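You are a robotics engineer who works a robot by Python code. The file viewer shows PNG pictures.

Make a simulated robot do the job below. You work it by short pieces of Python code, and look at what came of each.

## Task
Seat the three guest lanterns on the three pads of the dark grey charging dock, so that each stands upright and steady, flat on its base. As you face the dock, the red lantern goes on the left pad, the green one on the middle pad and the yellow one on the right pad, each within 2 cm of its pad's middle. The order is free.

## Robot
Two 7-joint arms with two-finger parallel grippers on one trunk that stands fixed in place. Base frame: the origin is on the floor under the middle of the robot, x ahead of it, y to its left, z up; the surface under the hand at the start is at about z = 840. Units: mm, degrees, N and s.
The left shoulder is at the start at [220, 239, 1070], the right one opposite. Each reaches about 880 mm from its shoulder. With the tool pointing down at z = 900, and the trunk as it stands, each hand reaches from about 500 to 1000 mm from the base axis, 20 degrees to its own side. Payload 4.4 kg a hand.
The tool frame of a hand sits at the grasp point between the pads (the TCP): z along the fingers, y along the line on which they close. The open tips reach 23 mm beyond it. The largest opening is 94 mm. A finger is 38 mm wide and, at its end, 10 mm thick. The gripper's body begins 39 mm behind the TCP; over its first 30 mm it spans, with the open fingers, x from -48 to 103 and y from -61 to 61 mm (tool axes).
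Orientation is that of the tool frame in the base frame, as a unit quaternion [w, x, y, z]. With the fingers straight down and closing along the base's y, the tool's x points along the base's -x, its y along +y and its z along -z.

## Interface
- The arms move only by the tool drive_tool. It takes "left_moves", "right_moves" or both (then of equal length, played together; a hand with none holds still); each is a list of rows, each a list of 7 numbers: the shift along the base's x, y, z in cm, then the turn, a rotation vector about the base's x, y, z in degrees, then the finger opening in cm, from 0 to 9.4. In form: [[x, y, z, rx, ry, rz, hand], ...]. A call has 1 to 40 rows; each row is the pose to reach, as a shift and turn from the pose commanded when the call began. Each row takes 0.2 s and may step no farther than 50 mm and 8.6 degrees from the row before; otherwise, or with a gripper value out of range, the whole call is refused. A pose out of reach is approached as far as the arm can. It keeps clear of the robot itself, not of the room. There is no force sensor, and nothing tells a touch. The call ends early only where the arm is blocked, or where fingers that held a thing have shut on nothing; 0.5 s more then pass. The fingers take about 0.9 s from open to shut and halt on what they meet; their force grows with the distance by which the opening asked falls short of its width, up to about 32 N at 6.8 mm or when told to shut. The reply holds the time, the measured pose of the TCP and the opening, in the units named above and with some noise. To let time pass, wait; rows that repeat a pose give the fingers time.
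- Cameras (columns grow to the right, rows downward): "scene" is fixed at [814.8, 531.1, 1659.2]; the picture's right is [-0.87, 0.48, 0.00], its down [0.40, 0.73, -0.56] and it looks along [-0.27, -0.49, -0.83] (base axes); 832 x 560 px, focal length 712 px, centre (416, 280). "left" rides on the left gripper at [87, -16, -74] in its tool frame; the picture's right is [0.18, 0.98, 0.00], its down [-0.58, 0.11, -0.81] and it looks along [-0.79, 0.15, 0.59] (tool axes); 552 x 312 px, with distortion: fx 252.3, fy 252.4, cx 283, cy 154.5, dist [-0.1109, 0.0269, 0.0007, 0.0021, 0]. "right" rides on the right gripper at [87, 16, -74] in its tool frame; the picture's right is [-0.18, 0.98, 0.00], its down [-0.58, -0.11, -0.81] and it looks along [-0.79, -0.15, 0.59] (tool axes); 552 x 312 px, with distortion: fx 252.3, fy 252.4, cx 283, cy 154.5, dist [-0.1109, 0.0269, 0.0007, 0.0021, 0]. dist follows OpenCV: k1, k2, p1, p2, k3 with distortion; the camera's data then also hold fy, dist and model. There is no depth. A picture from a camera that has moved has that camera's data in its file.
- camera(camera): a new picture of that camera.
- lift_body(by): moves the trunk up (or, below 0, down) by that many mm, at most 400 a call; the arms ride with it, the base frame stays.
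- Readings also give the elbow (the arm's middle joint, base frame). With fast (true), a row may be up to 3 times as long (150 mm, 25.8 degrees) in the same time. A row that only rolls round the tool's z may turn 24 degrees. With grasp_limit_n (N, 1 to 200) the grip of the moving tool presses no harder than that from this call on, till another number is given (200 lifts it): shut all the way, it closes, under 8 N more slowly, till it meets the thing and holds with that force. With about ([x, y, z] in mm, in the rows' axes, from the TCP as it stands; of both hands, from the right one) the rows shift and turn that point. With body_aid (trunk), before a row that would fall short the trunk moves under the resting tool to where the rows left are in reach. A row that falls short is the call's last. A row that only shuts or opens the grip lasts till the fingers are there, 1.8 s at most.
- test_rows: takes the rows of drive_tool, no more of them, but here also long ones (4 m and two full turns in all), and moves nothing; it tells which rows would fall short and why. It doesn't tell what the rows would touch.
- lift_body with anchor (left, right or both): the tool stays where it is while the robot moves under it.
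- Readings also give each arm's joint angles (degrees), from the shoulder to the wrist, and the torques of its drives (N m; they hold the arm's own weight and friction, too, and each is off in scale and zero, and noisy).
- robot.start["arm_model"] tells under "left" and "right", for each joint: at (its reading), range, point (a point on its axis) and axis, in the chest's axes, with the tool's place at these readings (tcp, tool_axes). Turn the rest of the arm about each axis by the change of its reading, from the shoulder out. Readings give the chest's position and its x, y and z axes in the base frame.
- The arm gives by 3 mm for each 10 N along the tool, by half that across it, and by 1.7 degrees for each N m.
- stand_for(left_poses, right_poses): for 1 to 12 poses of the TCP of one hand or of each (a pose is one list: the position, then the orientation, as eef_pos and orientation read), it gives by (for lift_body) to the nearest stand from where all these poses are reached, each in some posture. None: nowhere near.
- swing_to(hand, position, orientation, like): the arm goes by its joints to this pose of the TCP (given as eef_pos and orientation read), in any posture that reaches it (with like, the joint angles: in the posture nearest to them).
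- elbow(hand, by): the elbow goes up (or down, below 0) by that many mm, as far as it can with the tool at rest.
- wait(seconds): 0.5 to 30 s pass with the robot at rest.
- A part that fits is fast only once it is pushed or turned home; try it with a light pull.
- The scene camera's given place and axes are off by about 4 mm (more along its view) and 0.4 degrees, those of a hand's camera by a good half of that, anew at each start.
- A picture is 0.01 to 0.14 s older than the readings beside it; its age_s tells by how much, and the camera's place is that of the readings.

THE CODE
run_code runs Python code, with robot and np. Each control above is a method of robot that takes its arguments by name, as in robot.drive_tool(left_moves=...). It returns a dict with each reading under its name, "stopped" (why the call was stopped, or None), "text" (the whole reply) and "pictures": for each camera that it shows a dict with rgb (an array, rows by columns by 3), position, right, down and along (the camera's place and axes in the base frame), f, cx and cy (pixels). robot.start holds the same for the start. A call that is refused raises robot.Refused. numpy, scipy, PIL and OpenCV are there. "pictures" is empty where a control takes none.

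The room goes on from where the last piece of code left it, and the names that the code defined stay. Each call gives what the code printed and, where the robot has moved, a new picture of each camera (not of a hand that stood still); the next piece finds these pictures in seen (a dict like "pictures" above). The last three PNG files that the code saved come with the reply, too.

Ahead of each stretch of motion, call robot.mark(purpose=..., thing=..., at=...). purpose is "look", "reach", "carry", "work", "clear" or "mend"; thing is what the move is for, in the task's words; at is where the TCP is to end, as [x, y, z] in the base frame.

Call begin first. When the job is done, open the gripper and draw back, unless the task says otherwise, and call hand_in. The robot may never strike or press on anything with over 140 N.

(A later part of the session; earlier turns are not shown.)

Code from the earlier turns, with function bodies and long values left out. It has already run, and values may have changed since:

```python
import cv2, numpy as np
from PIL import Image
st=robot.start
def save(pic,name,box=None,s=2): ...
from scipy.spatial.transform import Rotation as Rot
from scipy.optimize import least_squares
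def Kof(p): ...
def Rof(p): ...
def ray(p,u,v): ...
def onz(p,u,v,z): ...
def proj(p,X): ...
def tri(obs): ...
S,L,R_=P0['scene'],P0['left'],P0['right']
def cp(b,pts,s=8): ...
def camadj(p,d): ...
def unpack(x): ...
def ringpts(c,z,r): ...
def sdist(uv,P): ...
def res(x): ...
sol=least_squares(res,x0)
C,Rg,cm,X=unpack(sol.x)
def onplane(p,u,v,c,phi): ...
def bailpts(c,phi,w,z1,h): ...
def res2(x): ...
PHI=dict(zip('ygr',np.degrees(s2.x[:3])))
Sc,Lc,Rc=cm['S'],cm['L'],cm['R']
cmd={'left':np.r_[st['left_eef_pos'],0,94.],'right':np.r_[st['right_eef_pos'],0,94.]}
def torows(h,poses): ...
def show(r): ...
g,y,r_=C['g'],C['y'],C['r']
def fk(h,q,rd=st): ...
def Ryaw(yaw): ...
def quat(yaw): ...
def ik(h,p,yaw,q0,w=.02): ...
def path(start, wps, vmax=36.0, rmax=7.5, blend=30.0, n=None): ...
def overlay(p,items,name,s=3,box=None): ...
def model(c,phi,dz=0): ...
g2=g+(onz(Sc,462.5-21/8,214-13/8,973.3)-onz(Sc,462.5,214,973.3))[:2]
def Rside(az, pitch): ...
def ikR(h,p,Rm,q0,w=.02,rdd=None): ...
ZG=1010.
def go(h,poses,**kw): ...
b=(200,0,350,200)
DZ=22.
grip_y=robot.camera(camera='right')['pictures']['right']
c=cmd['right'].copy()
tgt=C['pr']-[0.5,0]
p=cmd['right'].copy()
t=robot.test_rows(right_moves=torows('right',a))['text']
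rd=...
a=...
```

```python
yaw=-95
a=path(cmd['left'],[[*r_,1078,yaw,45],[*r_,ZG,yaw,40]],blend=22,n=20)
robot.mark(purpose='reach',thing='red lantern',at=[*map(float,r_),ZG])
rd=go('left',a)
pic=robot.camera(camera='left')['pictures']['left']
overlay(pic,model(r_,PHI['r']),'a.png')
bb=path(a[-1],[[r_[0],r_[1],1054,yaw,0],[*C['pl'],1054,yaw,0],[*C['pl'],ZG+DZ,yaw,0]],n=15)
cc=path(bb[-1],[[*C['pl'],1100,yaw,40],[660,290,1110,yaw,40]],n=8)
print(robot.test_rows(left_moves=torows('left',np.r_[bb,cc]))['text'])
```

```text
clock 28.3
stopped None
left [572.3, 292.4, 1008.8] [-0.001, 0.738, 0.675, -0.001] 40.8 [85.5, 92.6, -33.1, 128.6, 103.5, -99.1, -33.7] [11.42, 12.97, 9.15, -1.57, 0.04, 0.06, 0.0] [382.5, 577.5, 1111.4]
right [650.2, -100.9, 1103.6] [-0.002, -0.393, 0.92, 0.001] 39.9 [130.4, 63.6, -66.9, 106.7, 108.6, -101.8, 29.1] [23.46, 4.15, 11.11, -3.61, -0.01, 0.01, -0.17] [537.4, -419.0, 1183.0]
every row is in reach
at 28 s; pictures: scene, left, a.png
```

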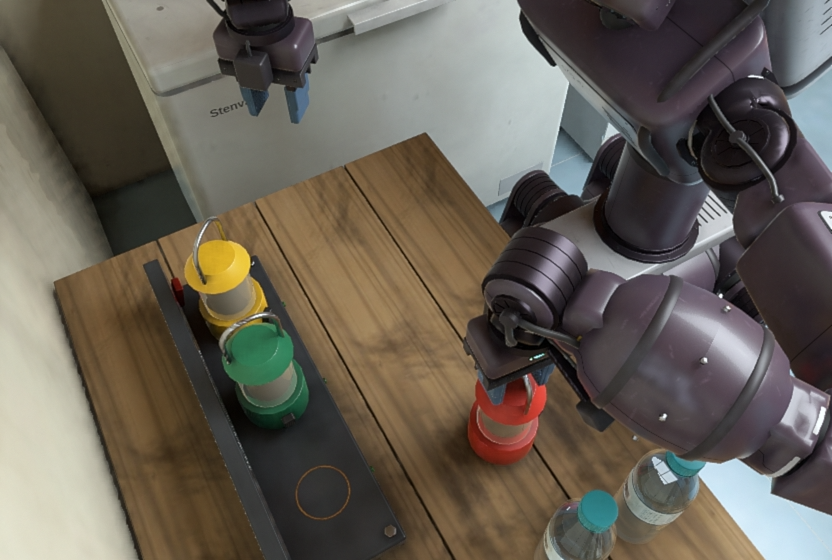

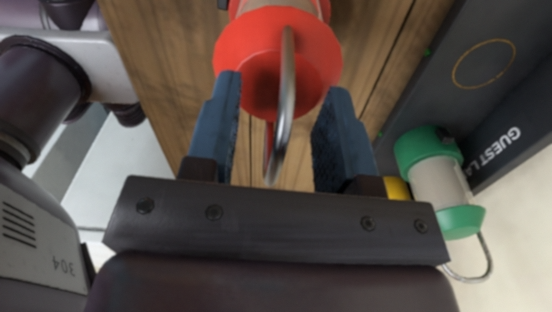

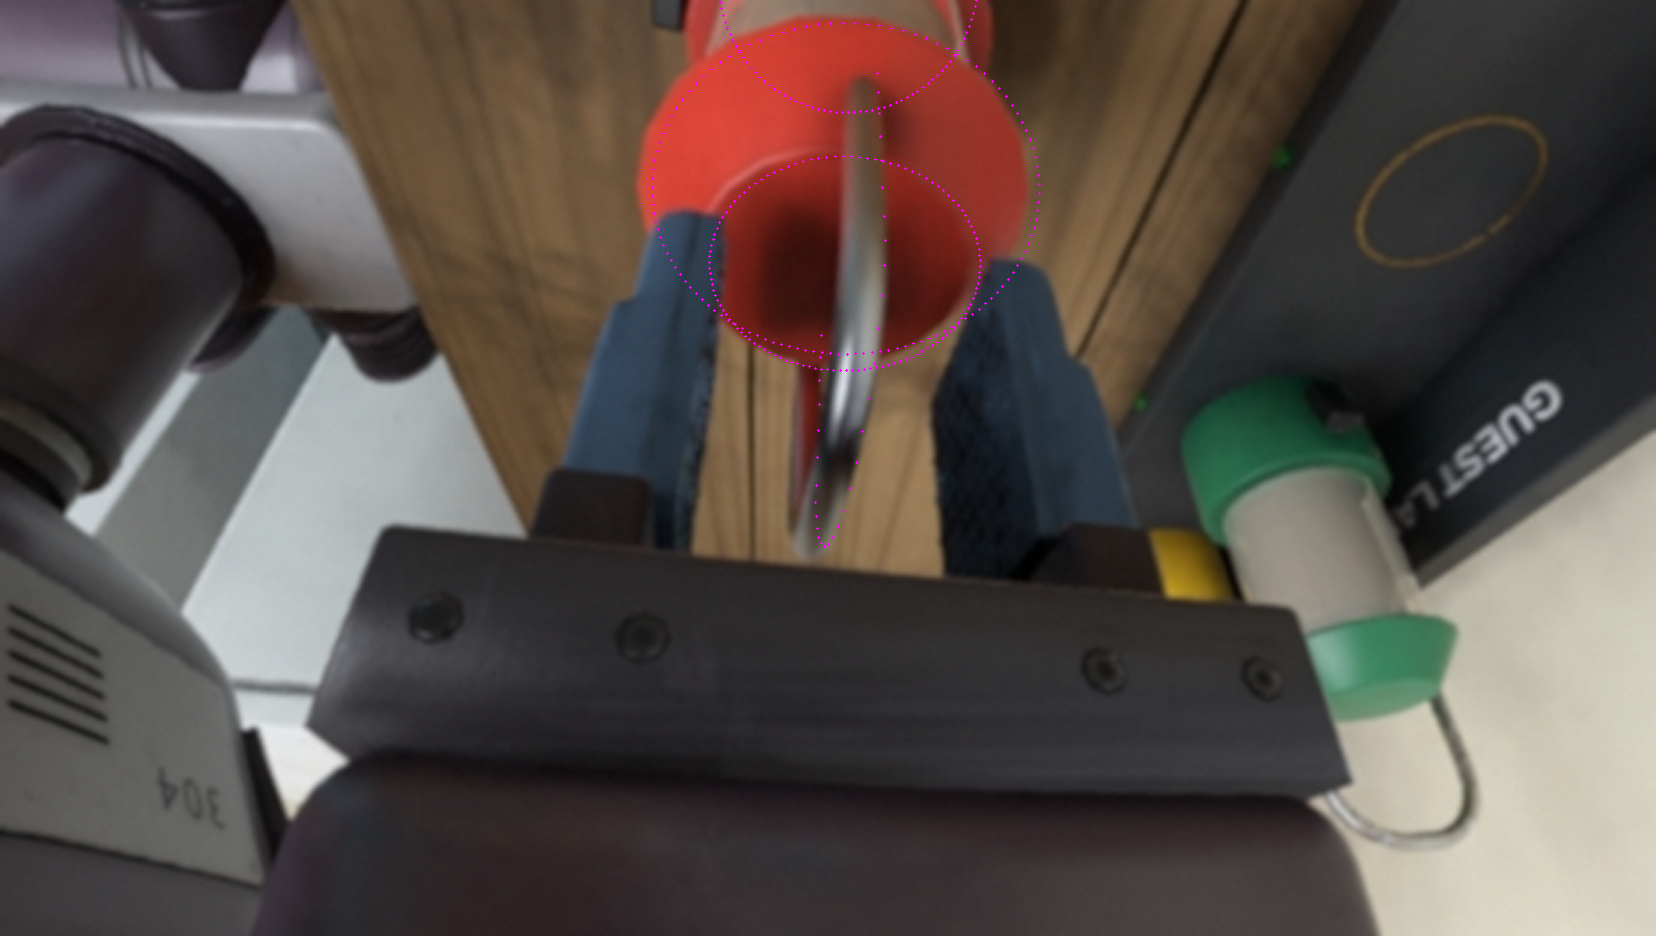

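```python
def track(h,q,poses,rdd):
    out=[];q=np.array(q,float)
    for p in poses:
        for it in range(4):
            def f(q):
                a_,b_,_=fk(h,q,rdd); return np.r_[a_-p[:3],Rot.from_matrix(b_@Ryaw(p[3]).T).as_rotvec()*300]
            e=f(q);J=np.array([(f(q+1e-3*np.eye(7)[i])-e)/1e-3 for i in range(7)]).T
            q=q-np.linalg.pinv(J)@e
        out.append(q.copy())
    return out
# check the predictor on the right arm's known carries
for q0_,s0,s1,act in (([130.2,38.9,-68.6,119.4,103.6,-93.8,108.5],[500,64,1025,2,0],[792,127,1032,2,0],[588.4,-146.7,1147.0]),([121.5,52.8,-67.6,101.0,97.0,-97.6,30.0],[685,-43,1010,46,0],[792,-2,1032,46,0],[590.9,-279.9,1131.4])):
    o=track('right',q0_,path(s0,[s1],n=15),rd);print(o[-1],fk('right',o[-1],rd)[2][3],act)
bot=[onz(Sc,687,453,1037),onz(Sc,598,508,1037)];print(bot)
print(fk('left',rd['left_joint angles'],rd)[2])
for p,q in zip(np.r_[bb,cc],track('left',rd['left_joint angles'],np.r_[bb,cc],rd)):
    P=fk('left',q,rd)[2];print(p[:3],q[5].round(),'elbow',P[3],'fore',P[4],'sh',P[2])
P=fk('left',rd['left_joint angles'],rd)[2]
sc=camadj(seen['scene'],sol.x[22:28])
overlay(sc,[np.linspace(P[i],P[i+1],90) for i in range(6)],'a.png',3,(430,40,832,560))
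print(proj(sc,P),(P-sc['position'])@sc['along'])
```

```text
[133.2  20.9 -73.6  50.2  95.1 -97.5  56.8] [ 587.9 -149.6 1146. ] [588.4, -146.7, 1147.0]
[126.7  40.2 -69.6  71.8  94.1 -99.5  14.3] [ 595.9 -282.1 1134.5] [590.9, -279.9, 1131.4]
[array([ 495.6,  447.2, 1037. ]), array([ 595.6,  447.8, 1037. ])]
[[ 193.3  171.4 1067.8]
 [ 222.1  239.4 1071.5]
 [ 262.3  344.  1080.7]
 [ 384.3  576.2 1110.4]
 [ 463.2  496.2 1134.9]
 [ 574.7  292.6 1171.5]
 [ 574.5  292.7 1116.5]]
[ 572.8  290.9 1013.5] -99.0 elbow [ 385.3  575.6 1111.1] fore [ 463.3  495.2 1136.8] sh [ 262.7  343.8 1080.9]
[ 572.8  290.9 1023.2] -101.0 elbow [ 386.6  574.7 1113.4] fore [ 464.1  494.6 1141.9] sh [ 263.4  343.5 1081.6]
[ 573.5  290.8 1038.2] -103.0 elbow [ 389.7  572.9 1116.4] fore [ 466.2  493.5 1149.2] sh [ 264.8  342.8 1082.5]
[ 586.1  288.9 1051.6] -105.0 elbow [ 403.5  566.2 1112.9] fore [ 479.4  488.6 1151. ] sh [ 269.5  340.9 1081.7]
[ 608.3  285.5 1054. ] -108.0 elbow [ 422.3  556.2 1104.3] fore [ 499.3  481.1 1145.1] sh [ 275.6  338.  1079.5]
[ 633.2  281.7 1054. ] -109.0 elbow [ 440.9  544.5 1096.2] fore [ 519.9  472.4 1138.6] sh [ 281.7  334.8 1077.5]
[ 659.5  277.7 1054. ] -111.0 elbow [ 459.1  531.3 1089.8] fore [ 540.5  462.6 1133.3] sh [ 287.6  331.  1076. ]
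[ 686.3  273.6 1054. ] -112.0 elbow [ 476.3  516.9 1085.2] fore [ 560.5  452.1 1129.2] sh [ 293.3  326.9 1075.1]
[ 712.6  269.7 1054. ] -112.0 elbow [ 492.1  501.9 1082.5] fore [ 579.4  441.2 1126.5] sh [ 298.5  322.6 1074.7]
[ 737.5  265.9 1054. ] -113.0 elbow [ 506.3  486.9 1081.5] fore [ 596.6  430.3 1124.9] sh [ 303.3  318.3 1074.8]
[ 759.9  262.5 1054. ] -113.0 elbow [ 518.6  472.4 1081.8] fore [ 611.6  419.9 1124.3] sh [ 307.4  314.1 1075.3]
[ 779.   259.6 1052.6] -113.0 elbow [ 528.4  459.7 1082.3] fore [ 624.   410.7 1123.5] sh [ 310.8  310.4 1075.9]
[ 791.1  257.7 1045.1] -112.0 elbow [ 533.7  452.4 1079.8] fore [ 631.1  405.5 1119. ] sh [ 312.5  308.4 1075.3]
[ 791.5  257.7 1035.5] -111.0 elbow [ 532.7  453.8 1075.3] fore [ 630.6  406.4 1112.7] sh [ 312.   308.9 1073.8]
[ 791.5  257.7 1032. ] -111.0 elbow [ 532.3  454.3 1073.6] fore [ 630.3  406.7 1110.4] sh [ 311.8  309.  1073.3]
[ 791.5  257.7 1040.3] -112.0 elbow [ 533.3  453.  1077.6] fore [ 631.   405.8 1115.9] sh [ 312.3  308.6 1074.6]
[ 791.5  257.7 1062.2] -114.0 elbow [ 536.   448.9 1088.1] fore [ 632.7  403.2 1130.3] sh [ 313.5  307.2 1078. ]
[ 785.2  259.2 1091.8] -116.0 elbow [ 536.4  447.4 1102. ] fore [ 631.   402.7 1149.6] sh [ 314.   306.5 1082.4]
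[ 753.6  267.  1102.9] -118.0 elbow [ 521.2  468.  1103.9] fore [ 611.2  418.6 1155.7] sh [ 309.   312.4 1082.4]
[ 719.3  275.4 1105.5] -118.0 elbow [ 501.9  490.6 1103.7] fore [ 587.5  436.  1157.7] sh [ 302.6  318.9 1081.6]
[ 689.3  282.8 1107.8] -118.0 elbow [ 483.6  509.  1105.6] fore [ 565.7  450.4 1161. ] sh [ 296.6  324.2 1081.6]
[ 668.   288.  1109.4] -117.0 elbow [ 469.6  521.3 1108.3] fore [ 549.5  460.2 1164.2] sh [ 292.1  327.7 1082. ]
[ 660.  290. 1110.] -117.0 elbow [ 464.   525.8 1109.7] fore [ 543.1  463.8 1165.7] sh [ 290.3  329.  1082.2]
[[736.7 123.2]
 [761.6 167.6]
 [810.5 242.7]
 [941.3 492.2]
 [802.2 441.3]
 [536.8 281.1]
 [528.7 315.7]] [832.8 788.6 718.9 547.5 545.5 585.7 631.3]
at 28 s; pictures: a.png
```

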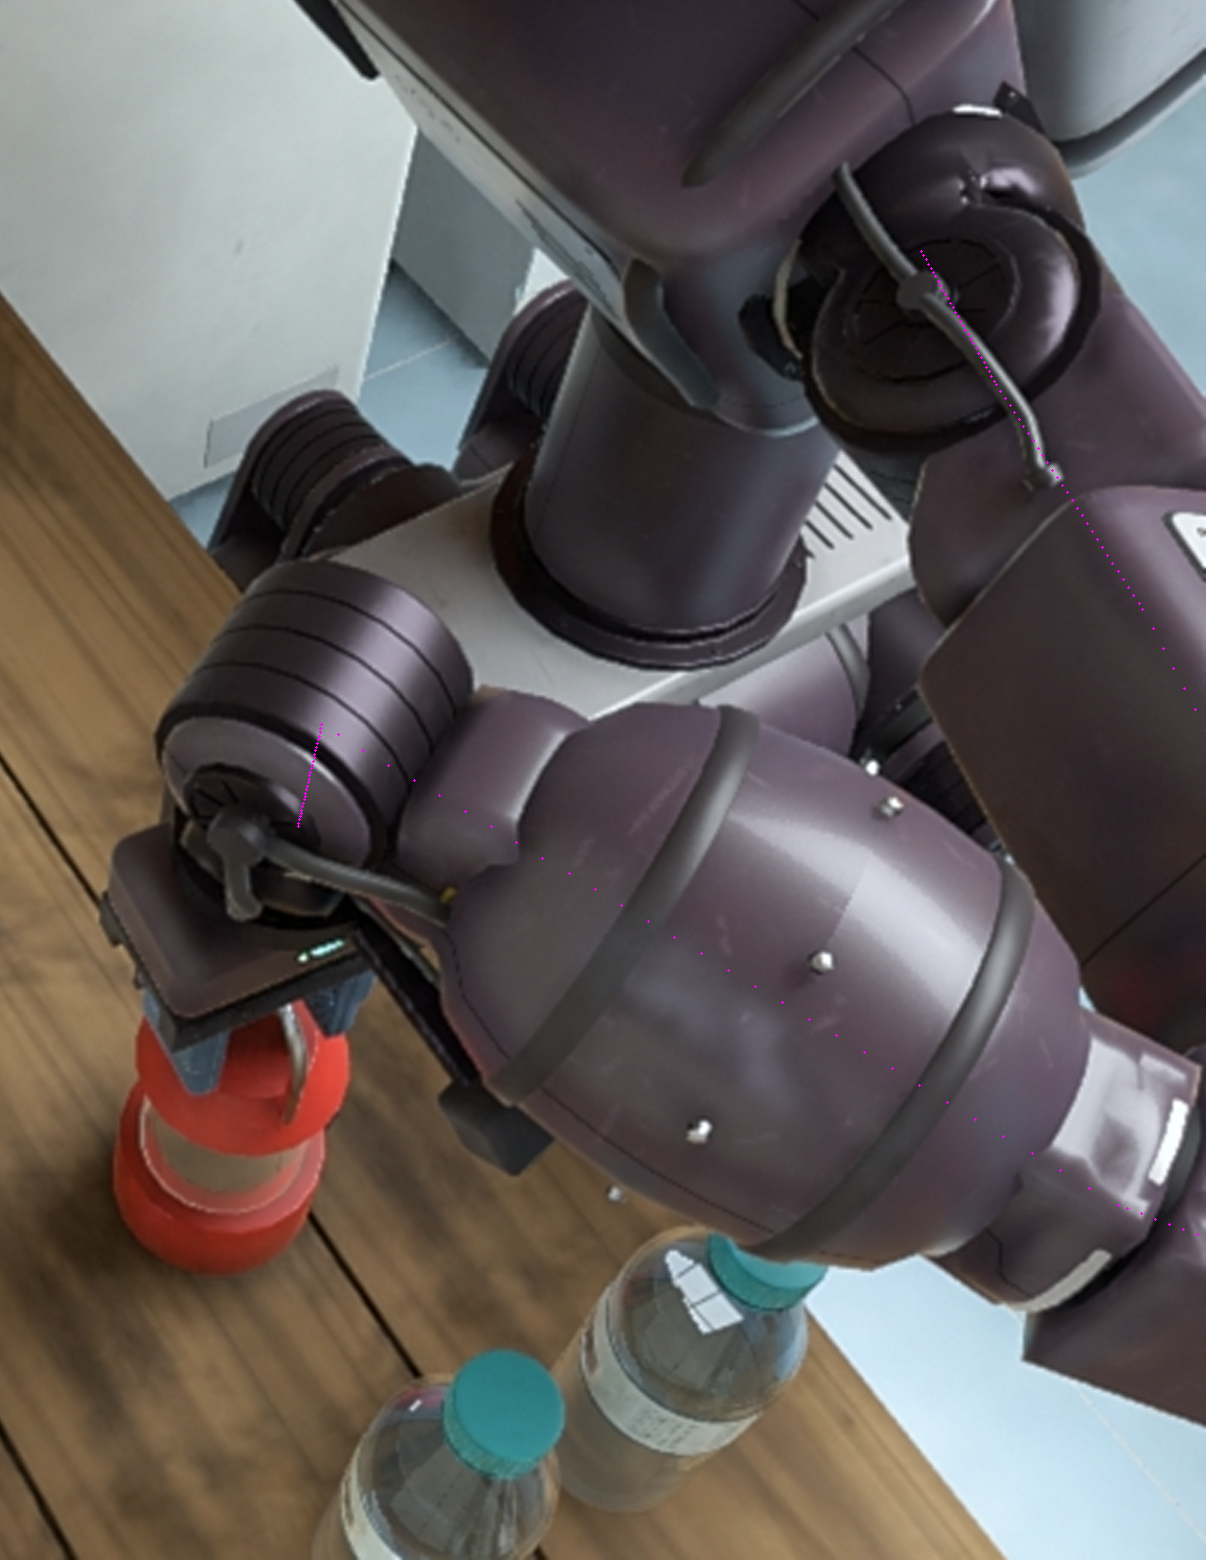

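```python
qn=np.array(rd['left_joint angles']);p0,R0,_=fk('left',qn,rd)
for ez in (1170,1200,1230,1260):
    def f(q):
        a_,b_,P=fk('left',q,rd); return np.r_[a_-p0,Rot.from_matrix(b_@R0.T).as_rotvec()*300,P[3][2]-ez]
    qn=least_squares(f,qn).x
    T=np.array(track('left',qn,np.r_[bb,cc],rd))
    E=np.array([fk('left',q,rd)[2] for q in T])
    d=min(np.linalg.norm(np.linspace(P[i],P[i+1],30)-B,axis=1).min() for P in E for i in (2,3,4) for B in bot)
    print(ez,qn,'min elbow z',E[:,3,2].min().round(),'axis dist',d.round(),'\n  ',T.min(0),T.max(0))
```

```text
1170 [116.5  99.  -70.1 129.8 105.9 -89.  -36.3] min elbow z 1147.0 axis dist 103.0 
   [ 117.    70.3  -72.2   82.3   98.6 -103.8  -53.2] [126.6  99.  -66.9 129.9 109.6 -89.3 -35.9]
1200 [142.6  99.5 -99.7 129.9 106.3 -83.9 -37.7] min elbow z 1201.0 axis dist 156.0 
   [138.3  71.3 -99.4  82.4 106.7 -94.5 -56.3] [148.9  99.5 -96.2 130.1 113.5 -84.3 -37.3]
1230 [ 165.4   97.4 -125.9  129.4  107.3  -78.8  -39.3] min elbow z 1231.0 axis dist 170.0 
   [ 151.8   68.3 -125.6   82.2  107.6  -86.8  -60.8] [ 168.8   97.7 -119.5  129.6  122.1  -76.4  -39. ]
1260 [ 180.    93.7 -143.6  128.7  109.2  -73.6  -41.2] min elbow z 1261.0 axis dist 183.0 
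   [ 158.4   64.8 -143.3   81.9  109.5  -81.1  -64.5] [ 183.1   94.2 -131.6  128.9  129.   -71.3  -40.8]
at 28 s; pictures: none, as the robot has not moved
```

```python
robot.mark(purpose='reach',thing='red lantern',at=[570.5,291.5,ZG])
rd=robot.elbow(hand='left',by=90);show(rd);print(rd['text'][-200:])
print(robot.test_rows(left_moves=torows('left',np.r_[bb,cc]))['text'])
T=np.array(track('left',rd['left_joint angles'],np.r_[bb,cc],rd))
E=np.array([fk('left',q,rd)[2] for q in T]);print(E[:,3,2])
pic=robot.camera(camera='left')['pictures']['left']
overlay(pic,model(r_+[-2,0.5],PHI['r']),'a.png')
```

```text
stopped None
left [571.7, 292.8, 1011.9] [0.001, 0.737, 0.676, -0.001] 40.8 [141.5, 99.6, -98.4, 130.0, 106.2, -84.1, -37.7] [10.79, -1.47, 8.31, -2.92, -0.12, 0.05, 0.01] [359.8, 565.3, 1199.5]
right [650.1, -98.8, 1106.2] [0.001, -0.395, 0.919, 0.0] 39.9 [130.6, 63.7, -67.0, 106.7, 108.6, -101.6, 29.0] [21.35, 3.88, 9.88, -3.54, -0.12, 0.06, -0.29] [537.4, -417.7, 1188.8]
elbow: [537.4, -417.7, 1188.8]
trunk travel left (down, up): [-89.0, 300.0]
chest position: [174.5, 0.1, 1080.2]
chest axes: [[0.8308, -0.0001, -0.5565], [0.0, 1.0, -0.0003], [0.5565, 0.0003, 0.8308]]
every row is in reach
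[1200.9 1202.7 1205.6 1210.1 1213.6 1216.3 1218.2 1219.4 1219.7 1219.2
 1218.  1216.  1212.1 1208.7 1207.5 1210.4 1218.1 1228.8 1234.  1234.6
 1233.6 1232.  1231.2]
at 31 s; pictures: scene, a.png
```

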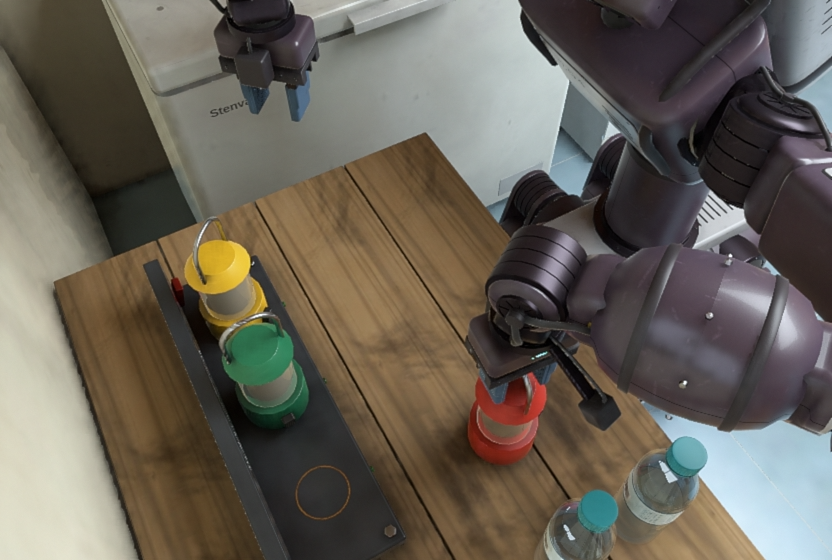

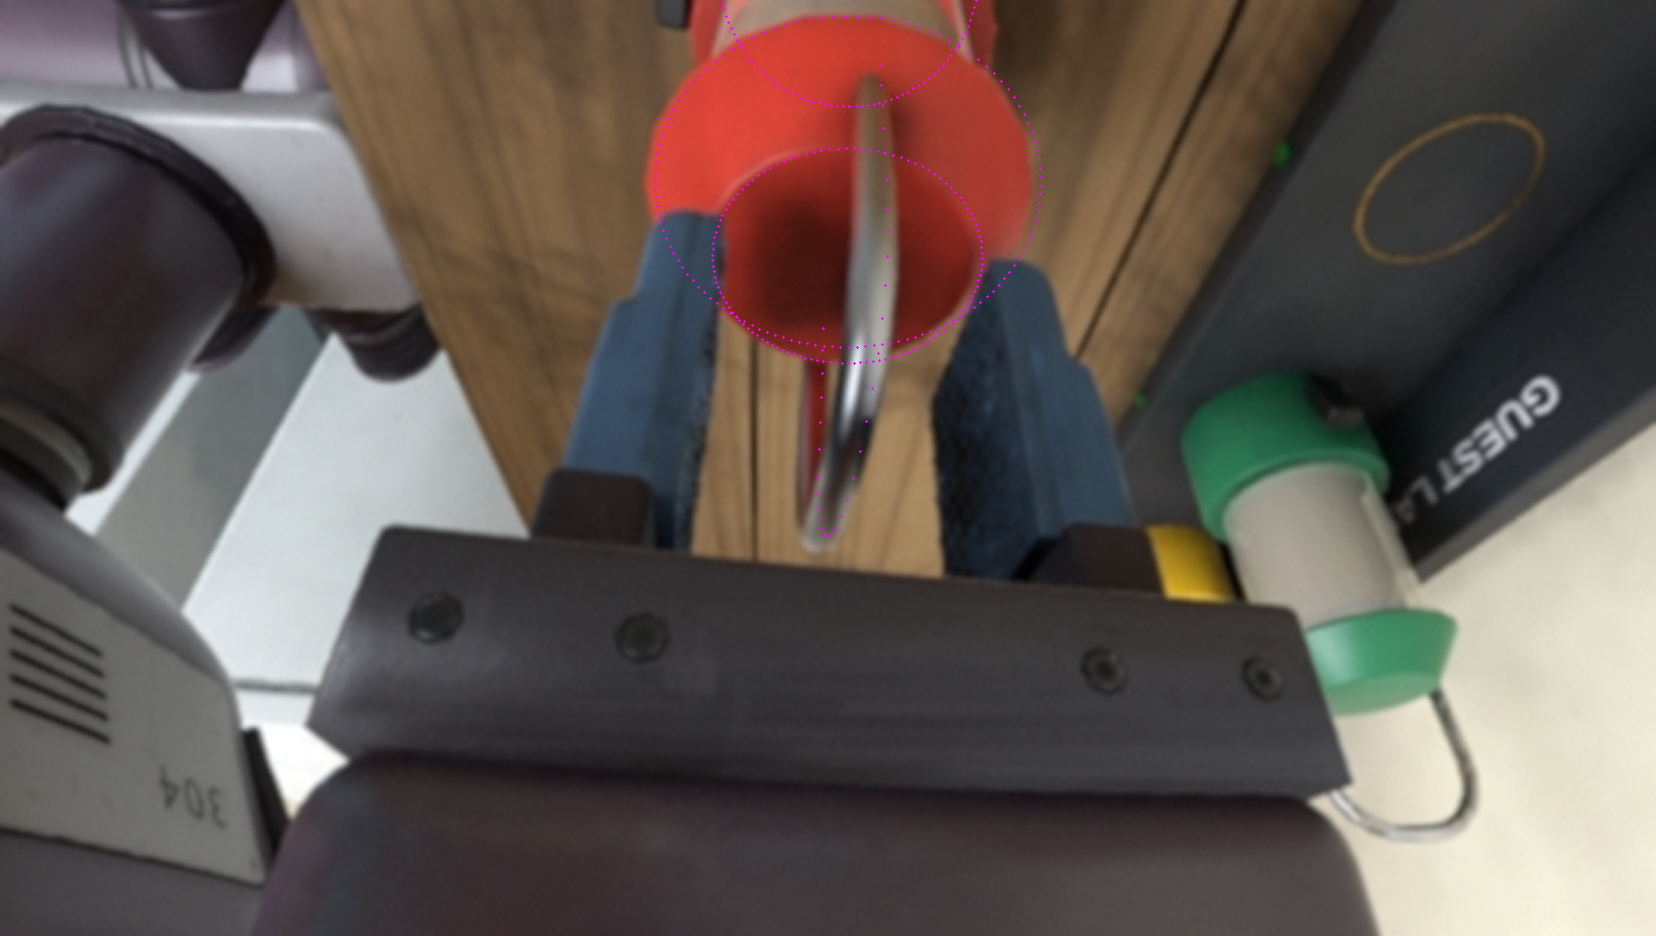

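```python
T=track('left',st['left_joint angles'],a,rd);print('predicted',T[-1],fk('left',T[-1],rd)[2][3],'actual [382.5, 577.5, 1111.4]')
p=cmd['left']+[-1,0,0,0,0];p[4]=0
rd=go('left',[p])
grip_r=robot.camera(camera='left')['pictures']['left']
```

```text
predicted [ 13.2 132.5  22.6 124.1 120.6 -67.  -47.5] [ 333.8  511.8 1292. ] actual [382.5, 577.5, 1111.4]
clock 31.7
stopped None
left [571.9, 293.4, 1010.0] [0.001, 0.737, 0.676, -0.001] 5.9 [141.4, 99.6, -98.3, 130.0, 106.1, -84.0, -37.6] [10.66, -0.01, 8.54, -2.43, -0.17, 0.07, 0.1] [359.2, 564.5, 1200.9]
right [651.3, -99.5, 1104.3] [0.0, -0.393, 0.92, 0.0] 39.9 [130.6, 63.6, -67.1, 106.6, 108.6, -101.7, 29.0] [23.27, 5.29, 11.22, -3.12, -0.08, -0.14, -0.23] [538.0, -419.1, 1187.4]
at 32 s; pictures: scene, left
```

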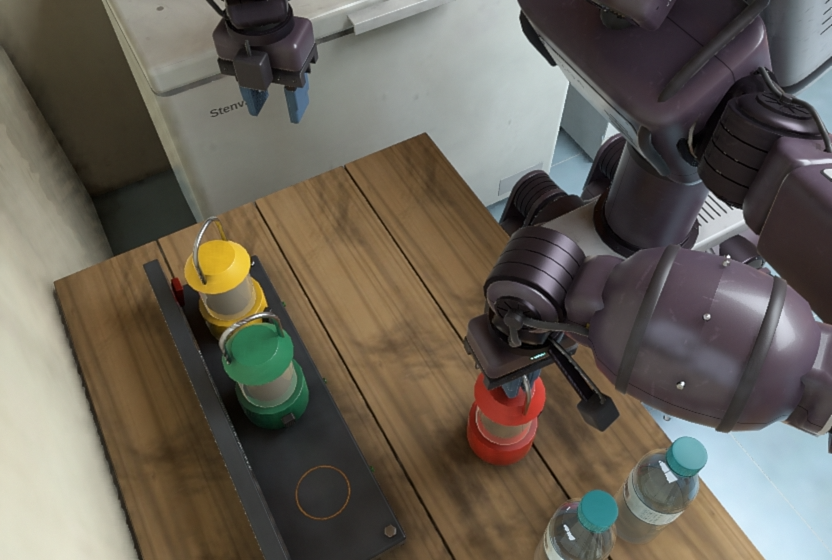

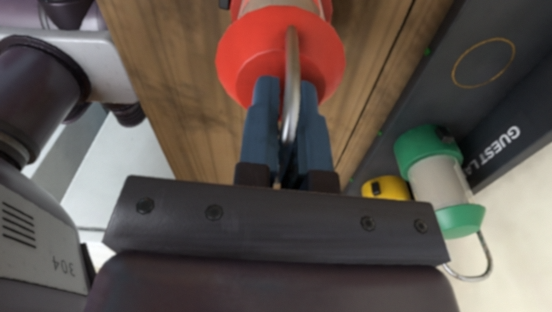

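```python
Q=[st['right_joint angles'],[127.5,37,-65.8,119.3,101.7,-96.8,109.2],[132.8,37.4,-67.9,100.1,104,-98.8,91.5],[129.1,38.7,-69.8,120.1,101.9,-92.8,108.7],[130.2,38.9,-68.6,119.4,103.6,-93.8,108.5],[133.1,20.4,-73.7,49.1,94.7,-97.4,56.2],[121.4,53.2,-67.6,101.3,97.1,-97.6,29.8],[126.3,39.8,-69,71.4,93.5,-100,13.8],[129.8,63.4,-65.8,106.7,108.2,-102.4,29.4]]
W=[[[451.6,-88.5,1095,0,0]],[[*g,1075,2.6,0],[*g,1019,2.6,0]],[[*g,1070,2.6,0],[597,84.5,1070,2.6,0]],[[*g2,1068,2,0],[*g2,1010,2,0]],[[*g2,1025,2,0]],[[540,72,1050,2,0],[792,127,1050,2,0],[792,127,1029,2,0]],[[792,127,1095,2,0],[*y,1078,46,0],[*y,1010,46,0]],[[*y,1056,46,0],[792,-3,1054,46,0],[792,-3,1032,46,0]],[[792,-3,1098,46,0],[650,-100,1105,46,0]]]
for i in range(1,len(Q)):
    o=track('right',Q[i-1],path(W[i-1][-1],W[i],n=15),rd)[-1]
    print(i,np.array(Q[i])-o,fk('right',o,rd)[2][3][2].round(),fk('right',Q[i],rd)[2][3][2].round())
for q in T[::2]: print(q,fk('left',q,rd)[2][3])
```

```text
1 [ 7.6  3.7 -7.8  0.2  4.1  8.4 -1.1] 1086.0 1137.0
2 [ 2.4  1.  -3.4  0.1  2.1  2.8 -0.5] 1156.0 1171.0
3 [-0.1 -0.2 -0.1 -0.   0.  -0.   0.1] 1149.0 1148.0
4 [-0.1 -0.2 -0.  -0.1 -0.  -0.1  0.2] 1157.0 1156.0
5 [ 0.1  0.  -0.  -0.1 -0.1 -0.1 -0.1] 1144.0 1145.0
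6 [ 0.1  0.1 -0.1  0.   0.2 -0.1 -0.3] 1123.0 1123.0
7 [-0.4 -0.2  0.8  0.3 -0.6 -0.5 -0.1] 1135.0 1132.0
8 [ 3.6  1.4 -5.2  0.2  1.7  3.1 -1.3] 1166.0 1183.0
[ 79.8 140.5 -20.9 137.6 138.7 -83.9  37.4] [ 149.5  524.9 1303.8]
[ 78.5 137.6 -19.4 137.  137.1 -84.6  34. ] [ 165.4  533.5 1297.3]
[ 75.8 132.3 -16.2 135.7 134.2 -86.2  27.9] [ 194.4  547.3 1283.3]
[ 70.5 124.8 -10.  133.9 130.  -89.3  19.7] [ 234.2  563.1 1258.7]
[ 53.7 118.5   6.7 130.7 125.9 -92.    8.2] [ 272.5  570.6 1235.7]
[ 40.1 124.   14.4 127.4 126.1 -85.5 -11.2] [ 279.5  550.8 1266. ]
[ 30.6 127.8  19.4 124.2 126.3 -81.2 -28.6] [ 293.7  534.  1283.8]
[ 23.3 130.5  23.1 121.5 126.1 -77.9 -43.3] [ 309.3  520.6 1293.3]
[ 17.  131.8  23.5 122.5 123.2 -71.9 -48.4] [ 324.6  514.3 1292.7]
[ 13.7 132.4  22.7 123.9 120.9 -67.6 -47.6] [ 332.9  511.5 1290.9]
at 32 s; pictures: none, as the robot has not moved
```

```python
c=cmd['left'].copy()
tgt=C['pl']-[1,0]
a=path(c,[[c[0],c[1],1056,c[3],0],[*tgt,1054,c[3],0],[*tgt,ZG+DZ-1,c[3],0]],vmax=29,blend=22)
t=robot.test_rows(left_moves=torows('left',a))['text'];print(len(a),t)
if 'every row' in t:
    robot.mark(purpose='carry',thing='red lantern',at=[*map(float,tgt),ZG+DZ])
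    rd=go('left',a)
    pic=robot.camera(camera='left')['pictures']['left']
    save(np.hstack([p['rgb'][b[1]:b[3],b[0]:b[2]] for p in (grip_r,pic)]),'a.png',s=5)
    sc=camadj(robot.camera(camera='scene')['pictures']['scene'],sol.x[22:28])
    overlay(sc,model(C['pl'],85,DZ),'b.png',5,(220,360,420,560))
```

```text
15 every row is in reach
clock 35.0
stopped None
left [790.7, 257.9, 1032.9] [0.001, 0.737, 0.676, -0.001] 5.9 [136.4, 71.6, -96.1, 84.3, 108.6, -86.7, -55.4] [22.14, 4.34, 11.01, -3.36, -0.13, 0.06, 0.01] [503.0, 458.1, 1204.6]
right [651.7, -99.5, 1104.1] [0.0, -0.393, 0.92, 0.0] 39.9 [130.4, 63.6, -67.1, 106.5, 108.6, -101.6, 28.9] [23.68, 5.03, 11.17, -3.32, 0.06, -0.01, -0.31] [538.0, -419.1, 1187.4]
at 35 s; pictures: scene, left, a.png, b.png
```

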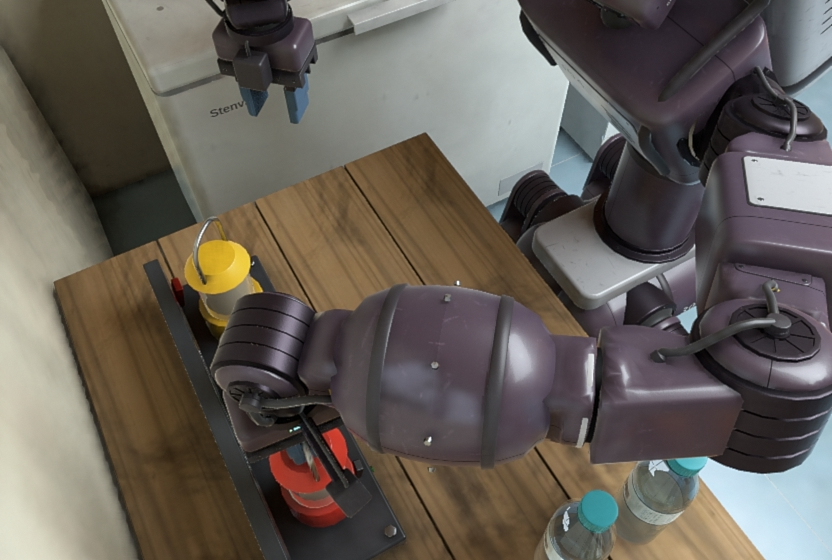

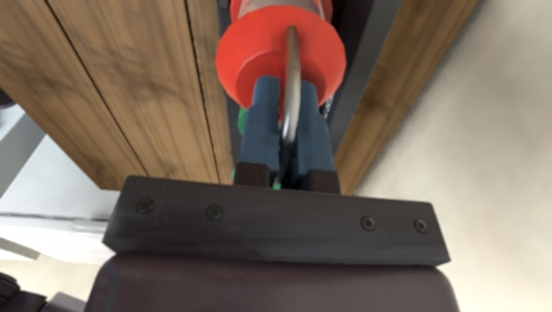

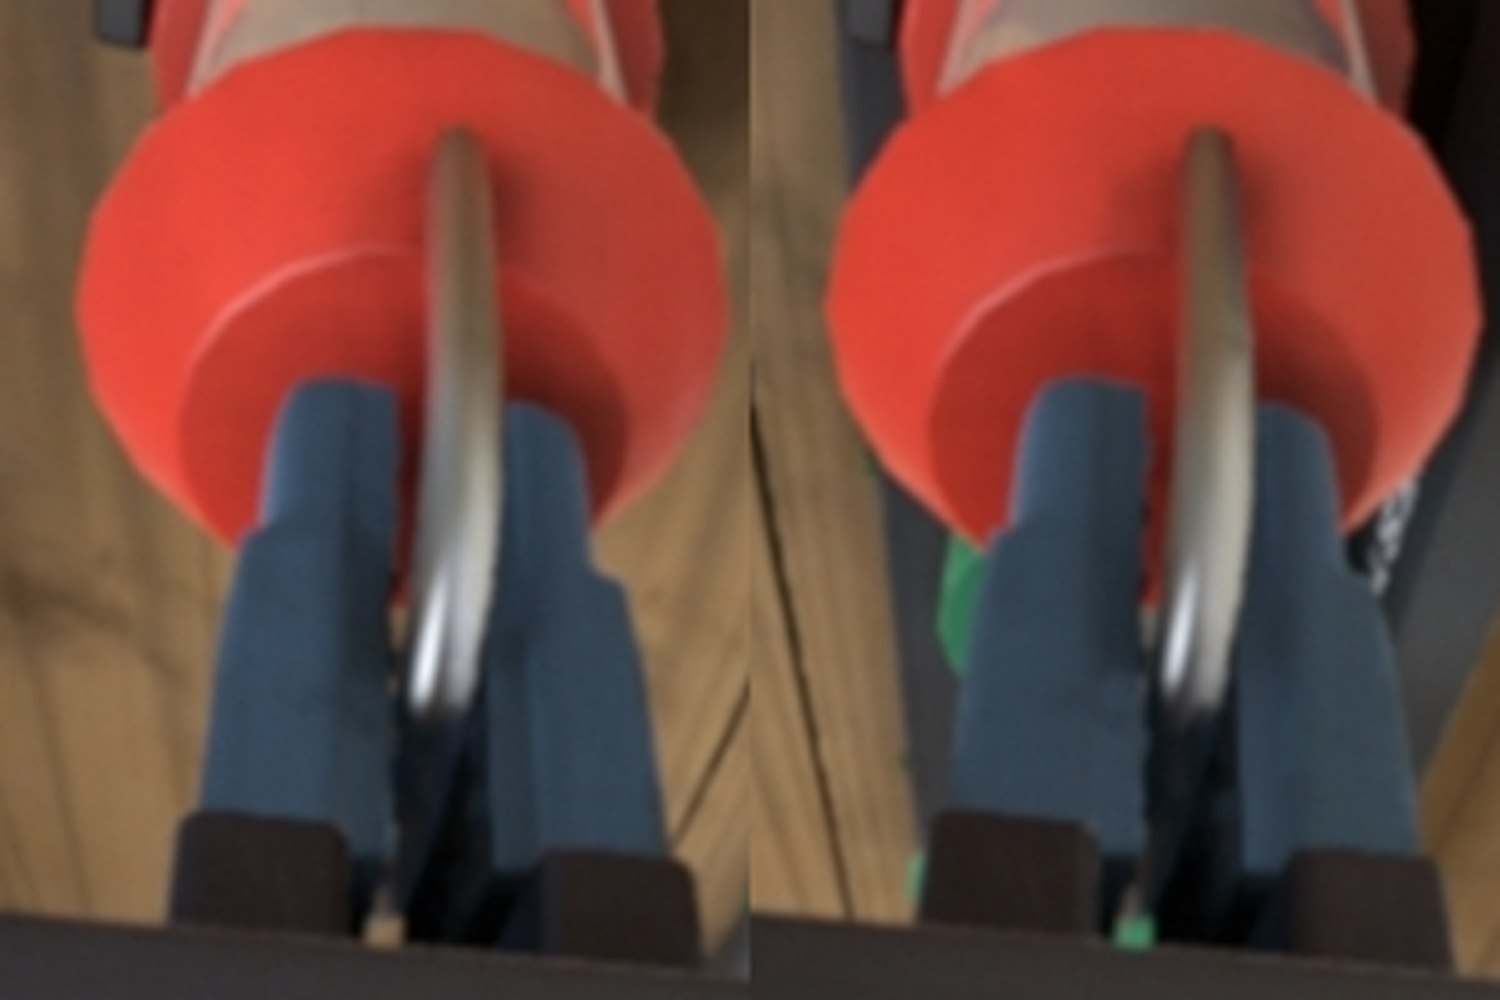

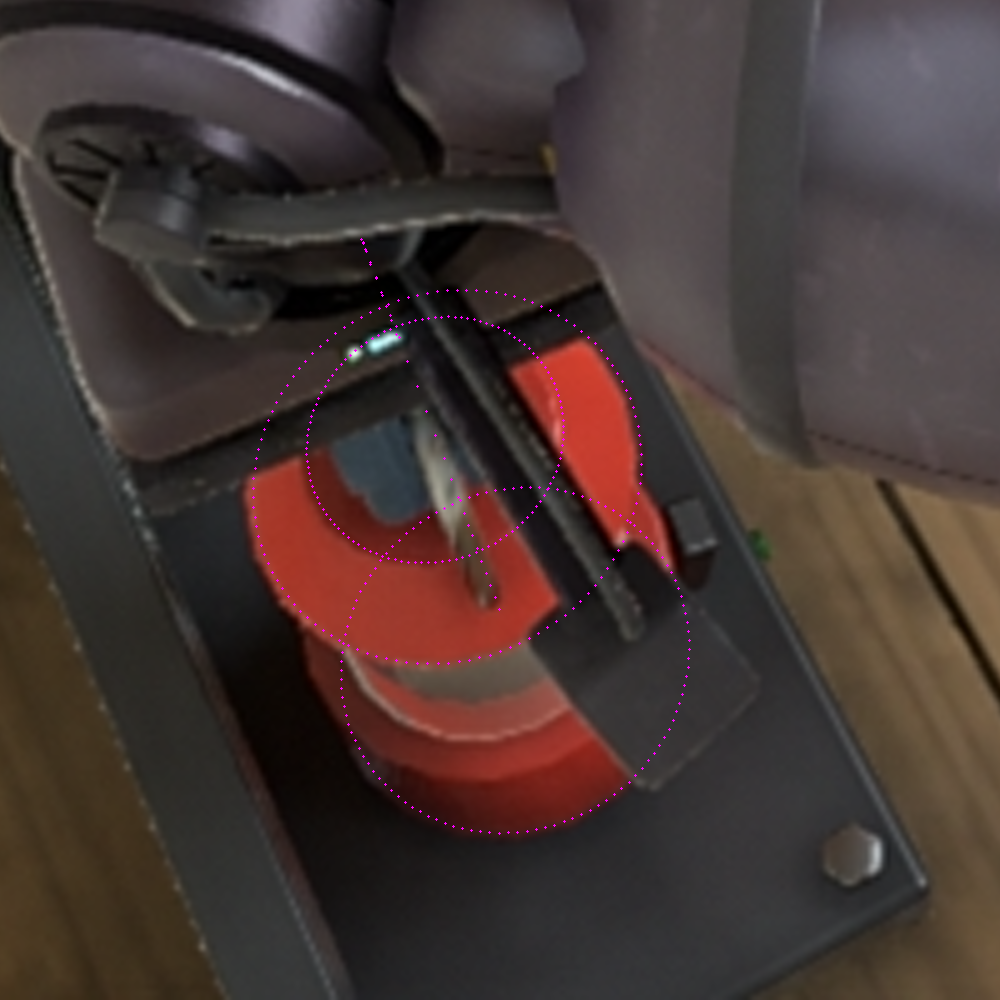

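```python
p=cmd['left'].copy();p[4]=40
a=path(p,[[p[0],p[1],1100,p[3],40],[640,285,1110,p[3],40]],blend=25,vmax=42)
t=robot.test_rows(left_moves=torows('left',a))['text'];print(len(a),t)
if 'every row' in t:
    robot.mark(purpose='clear',thing='red lantern',at=[640,285,1110])
    rd=go('left',[p]);rd=go('left',a)
sc=camadj(robot.camera(camera='scene')['pictures']['scene'],sol.x[22:28])
overlay(sc,model(C['pl'],85,DZ)+model(C['pm'],2,DZ)+model(C['pr'],46,DZ),'b.png',4,(140,200,420,560))
Image.fromarray(cv2.addWeighted(sc['rgb'],.5,S['rgb'],.5,0)).save('a.png')
```

```text
8 every row is in reach
clock 36.2
stopped None
left [790.4, 257.7, 1033.4] [0.001, 0.737, 0.676, -0.001] 39.8 [136.3, 71.5, -96.1, 84.2, 108.5, -86.7, -55.4] [20.5, 4.11, 9.84, -2.99, -0.06, 0.06, 0.03] [503.0, 458.1, 1204.6]
right [651.2, -99.5, 1104.4] [0.0, -0.393, 0.92, 0.0] 39.9 [130.4, 63.6, -67.2, 106.5, 108.5, -101.6, 28.9] [22.12, 5.35, 11.01, -3.61, -0.09, 0.04, -0.24] [537.4, -417.5, 1186.3]
clock 38.3
stopped None
left [638.7, 284.9, 1111.3] [0.001, 0.737, 0.676, 0.0] 39.8 [148.4, 91.0, -94.3, 111.9, 113.9, -95.0, -43.8] [13.47, -1.39, 9.16, -3.23, 0.03, 0.06, 0.08] [401.8, 533.0, 1232.2]
right [651.1, -99.4, 1104.6] [-0.001, -0.394, 0.919, 0.001] 39.9 [130.5, 63.6, -67.1, 106.6, 108.6, -101.7, 29.0] [22.51, 5.1, 10.97, -3.54, -0.18, 0.02, -0.24] [537.7, -416.9, 1188.8]
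at 38 s; pictures: scene, left, b.png, a.png
```

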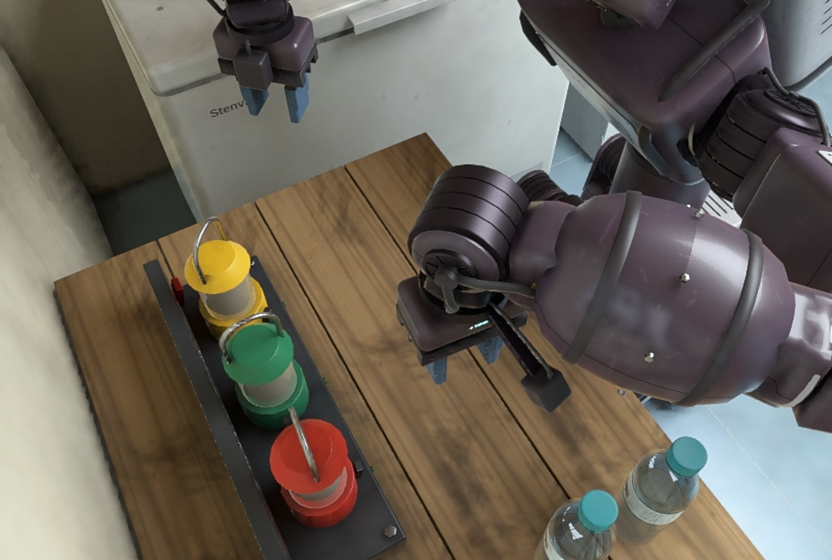

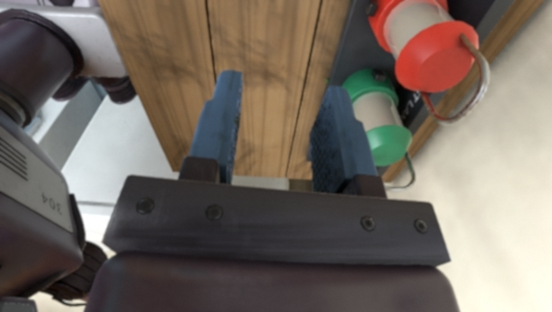

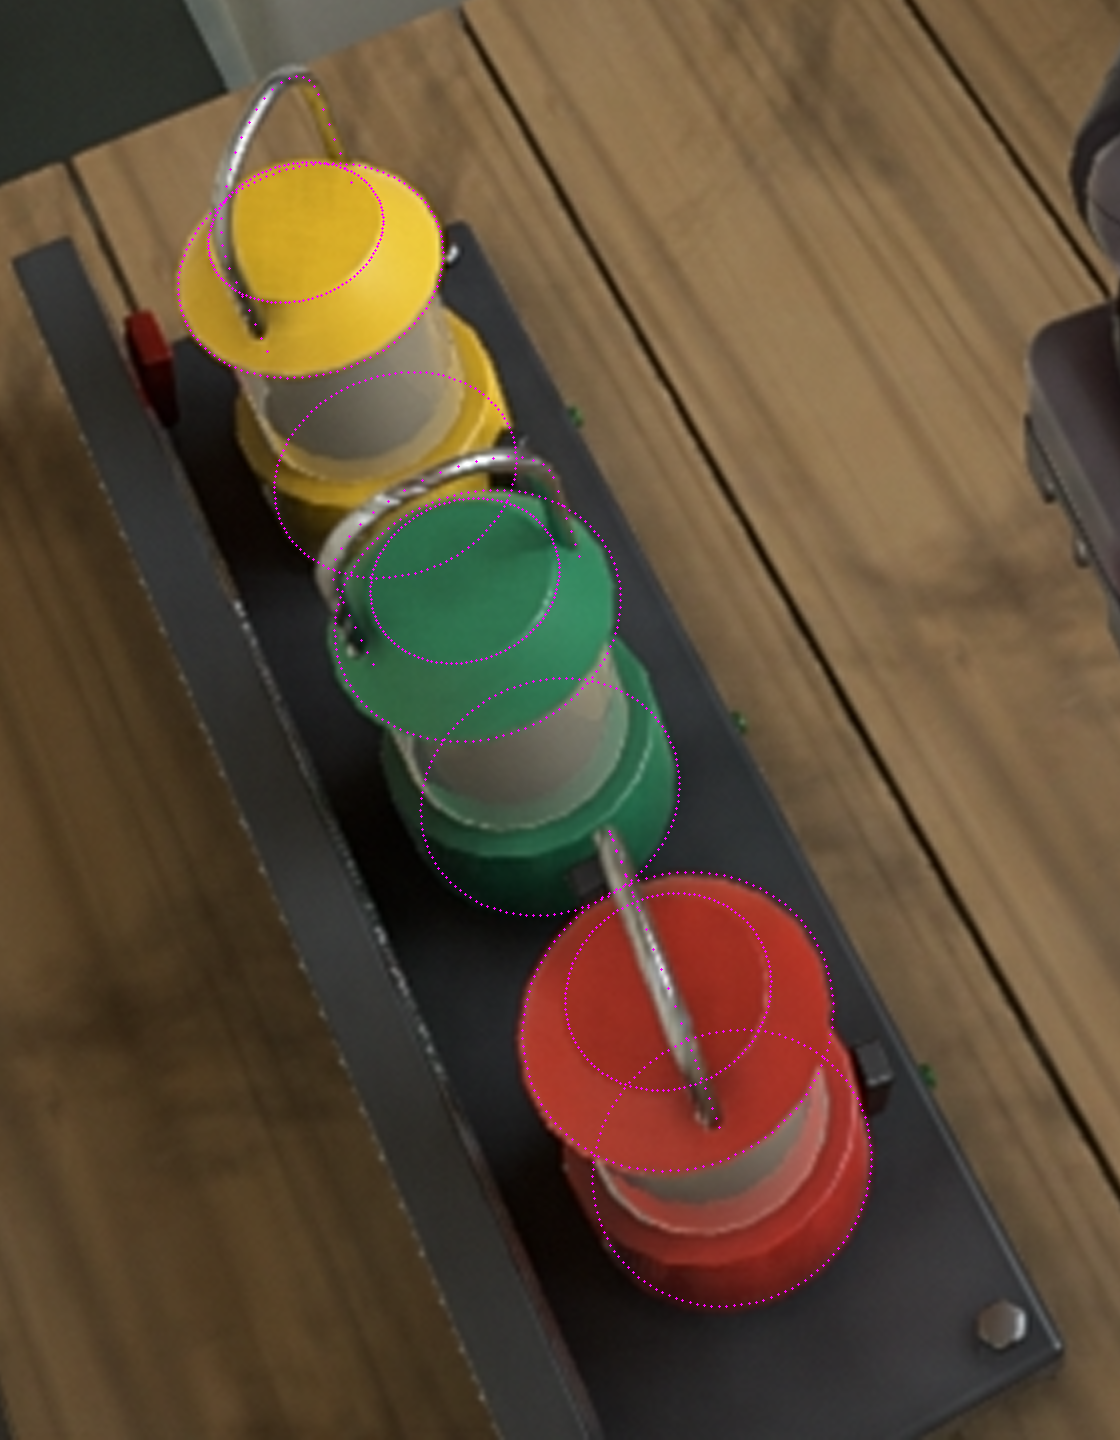

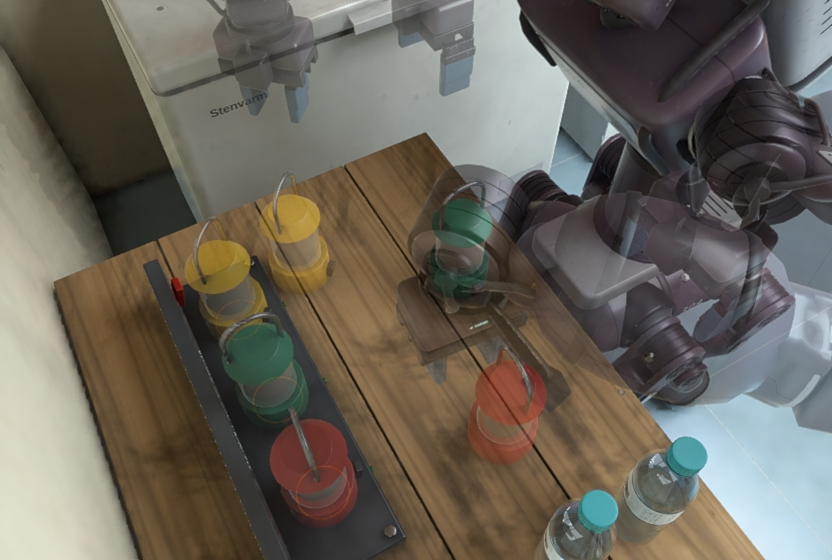

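Request:
hand_in()

```text
Handed in.
```

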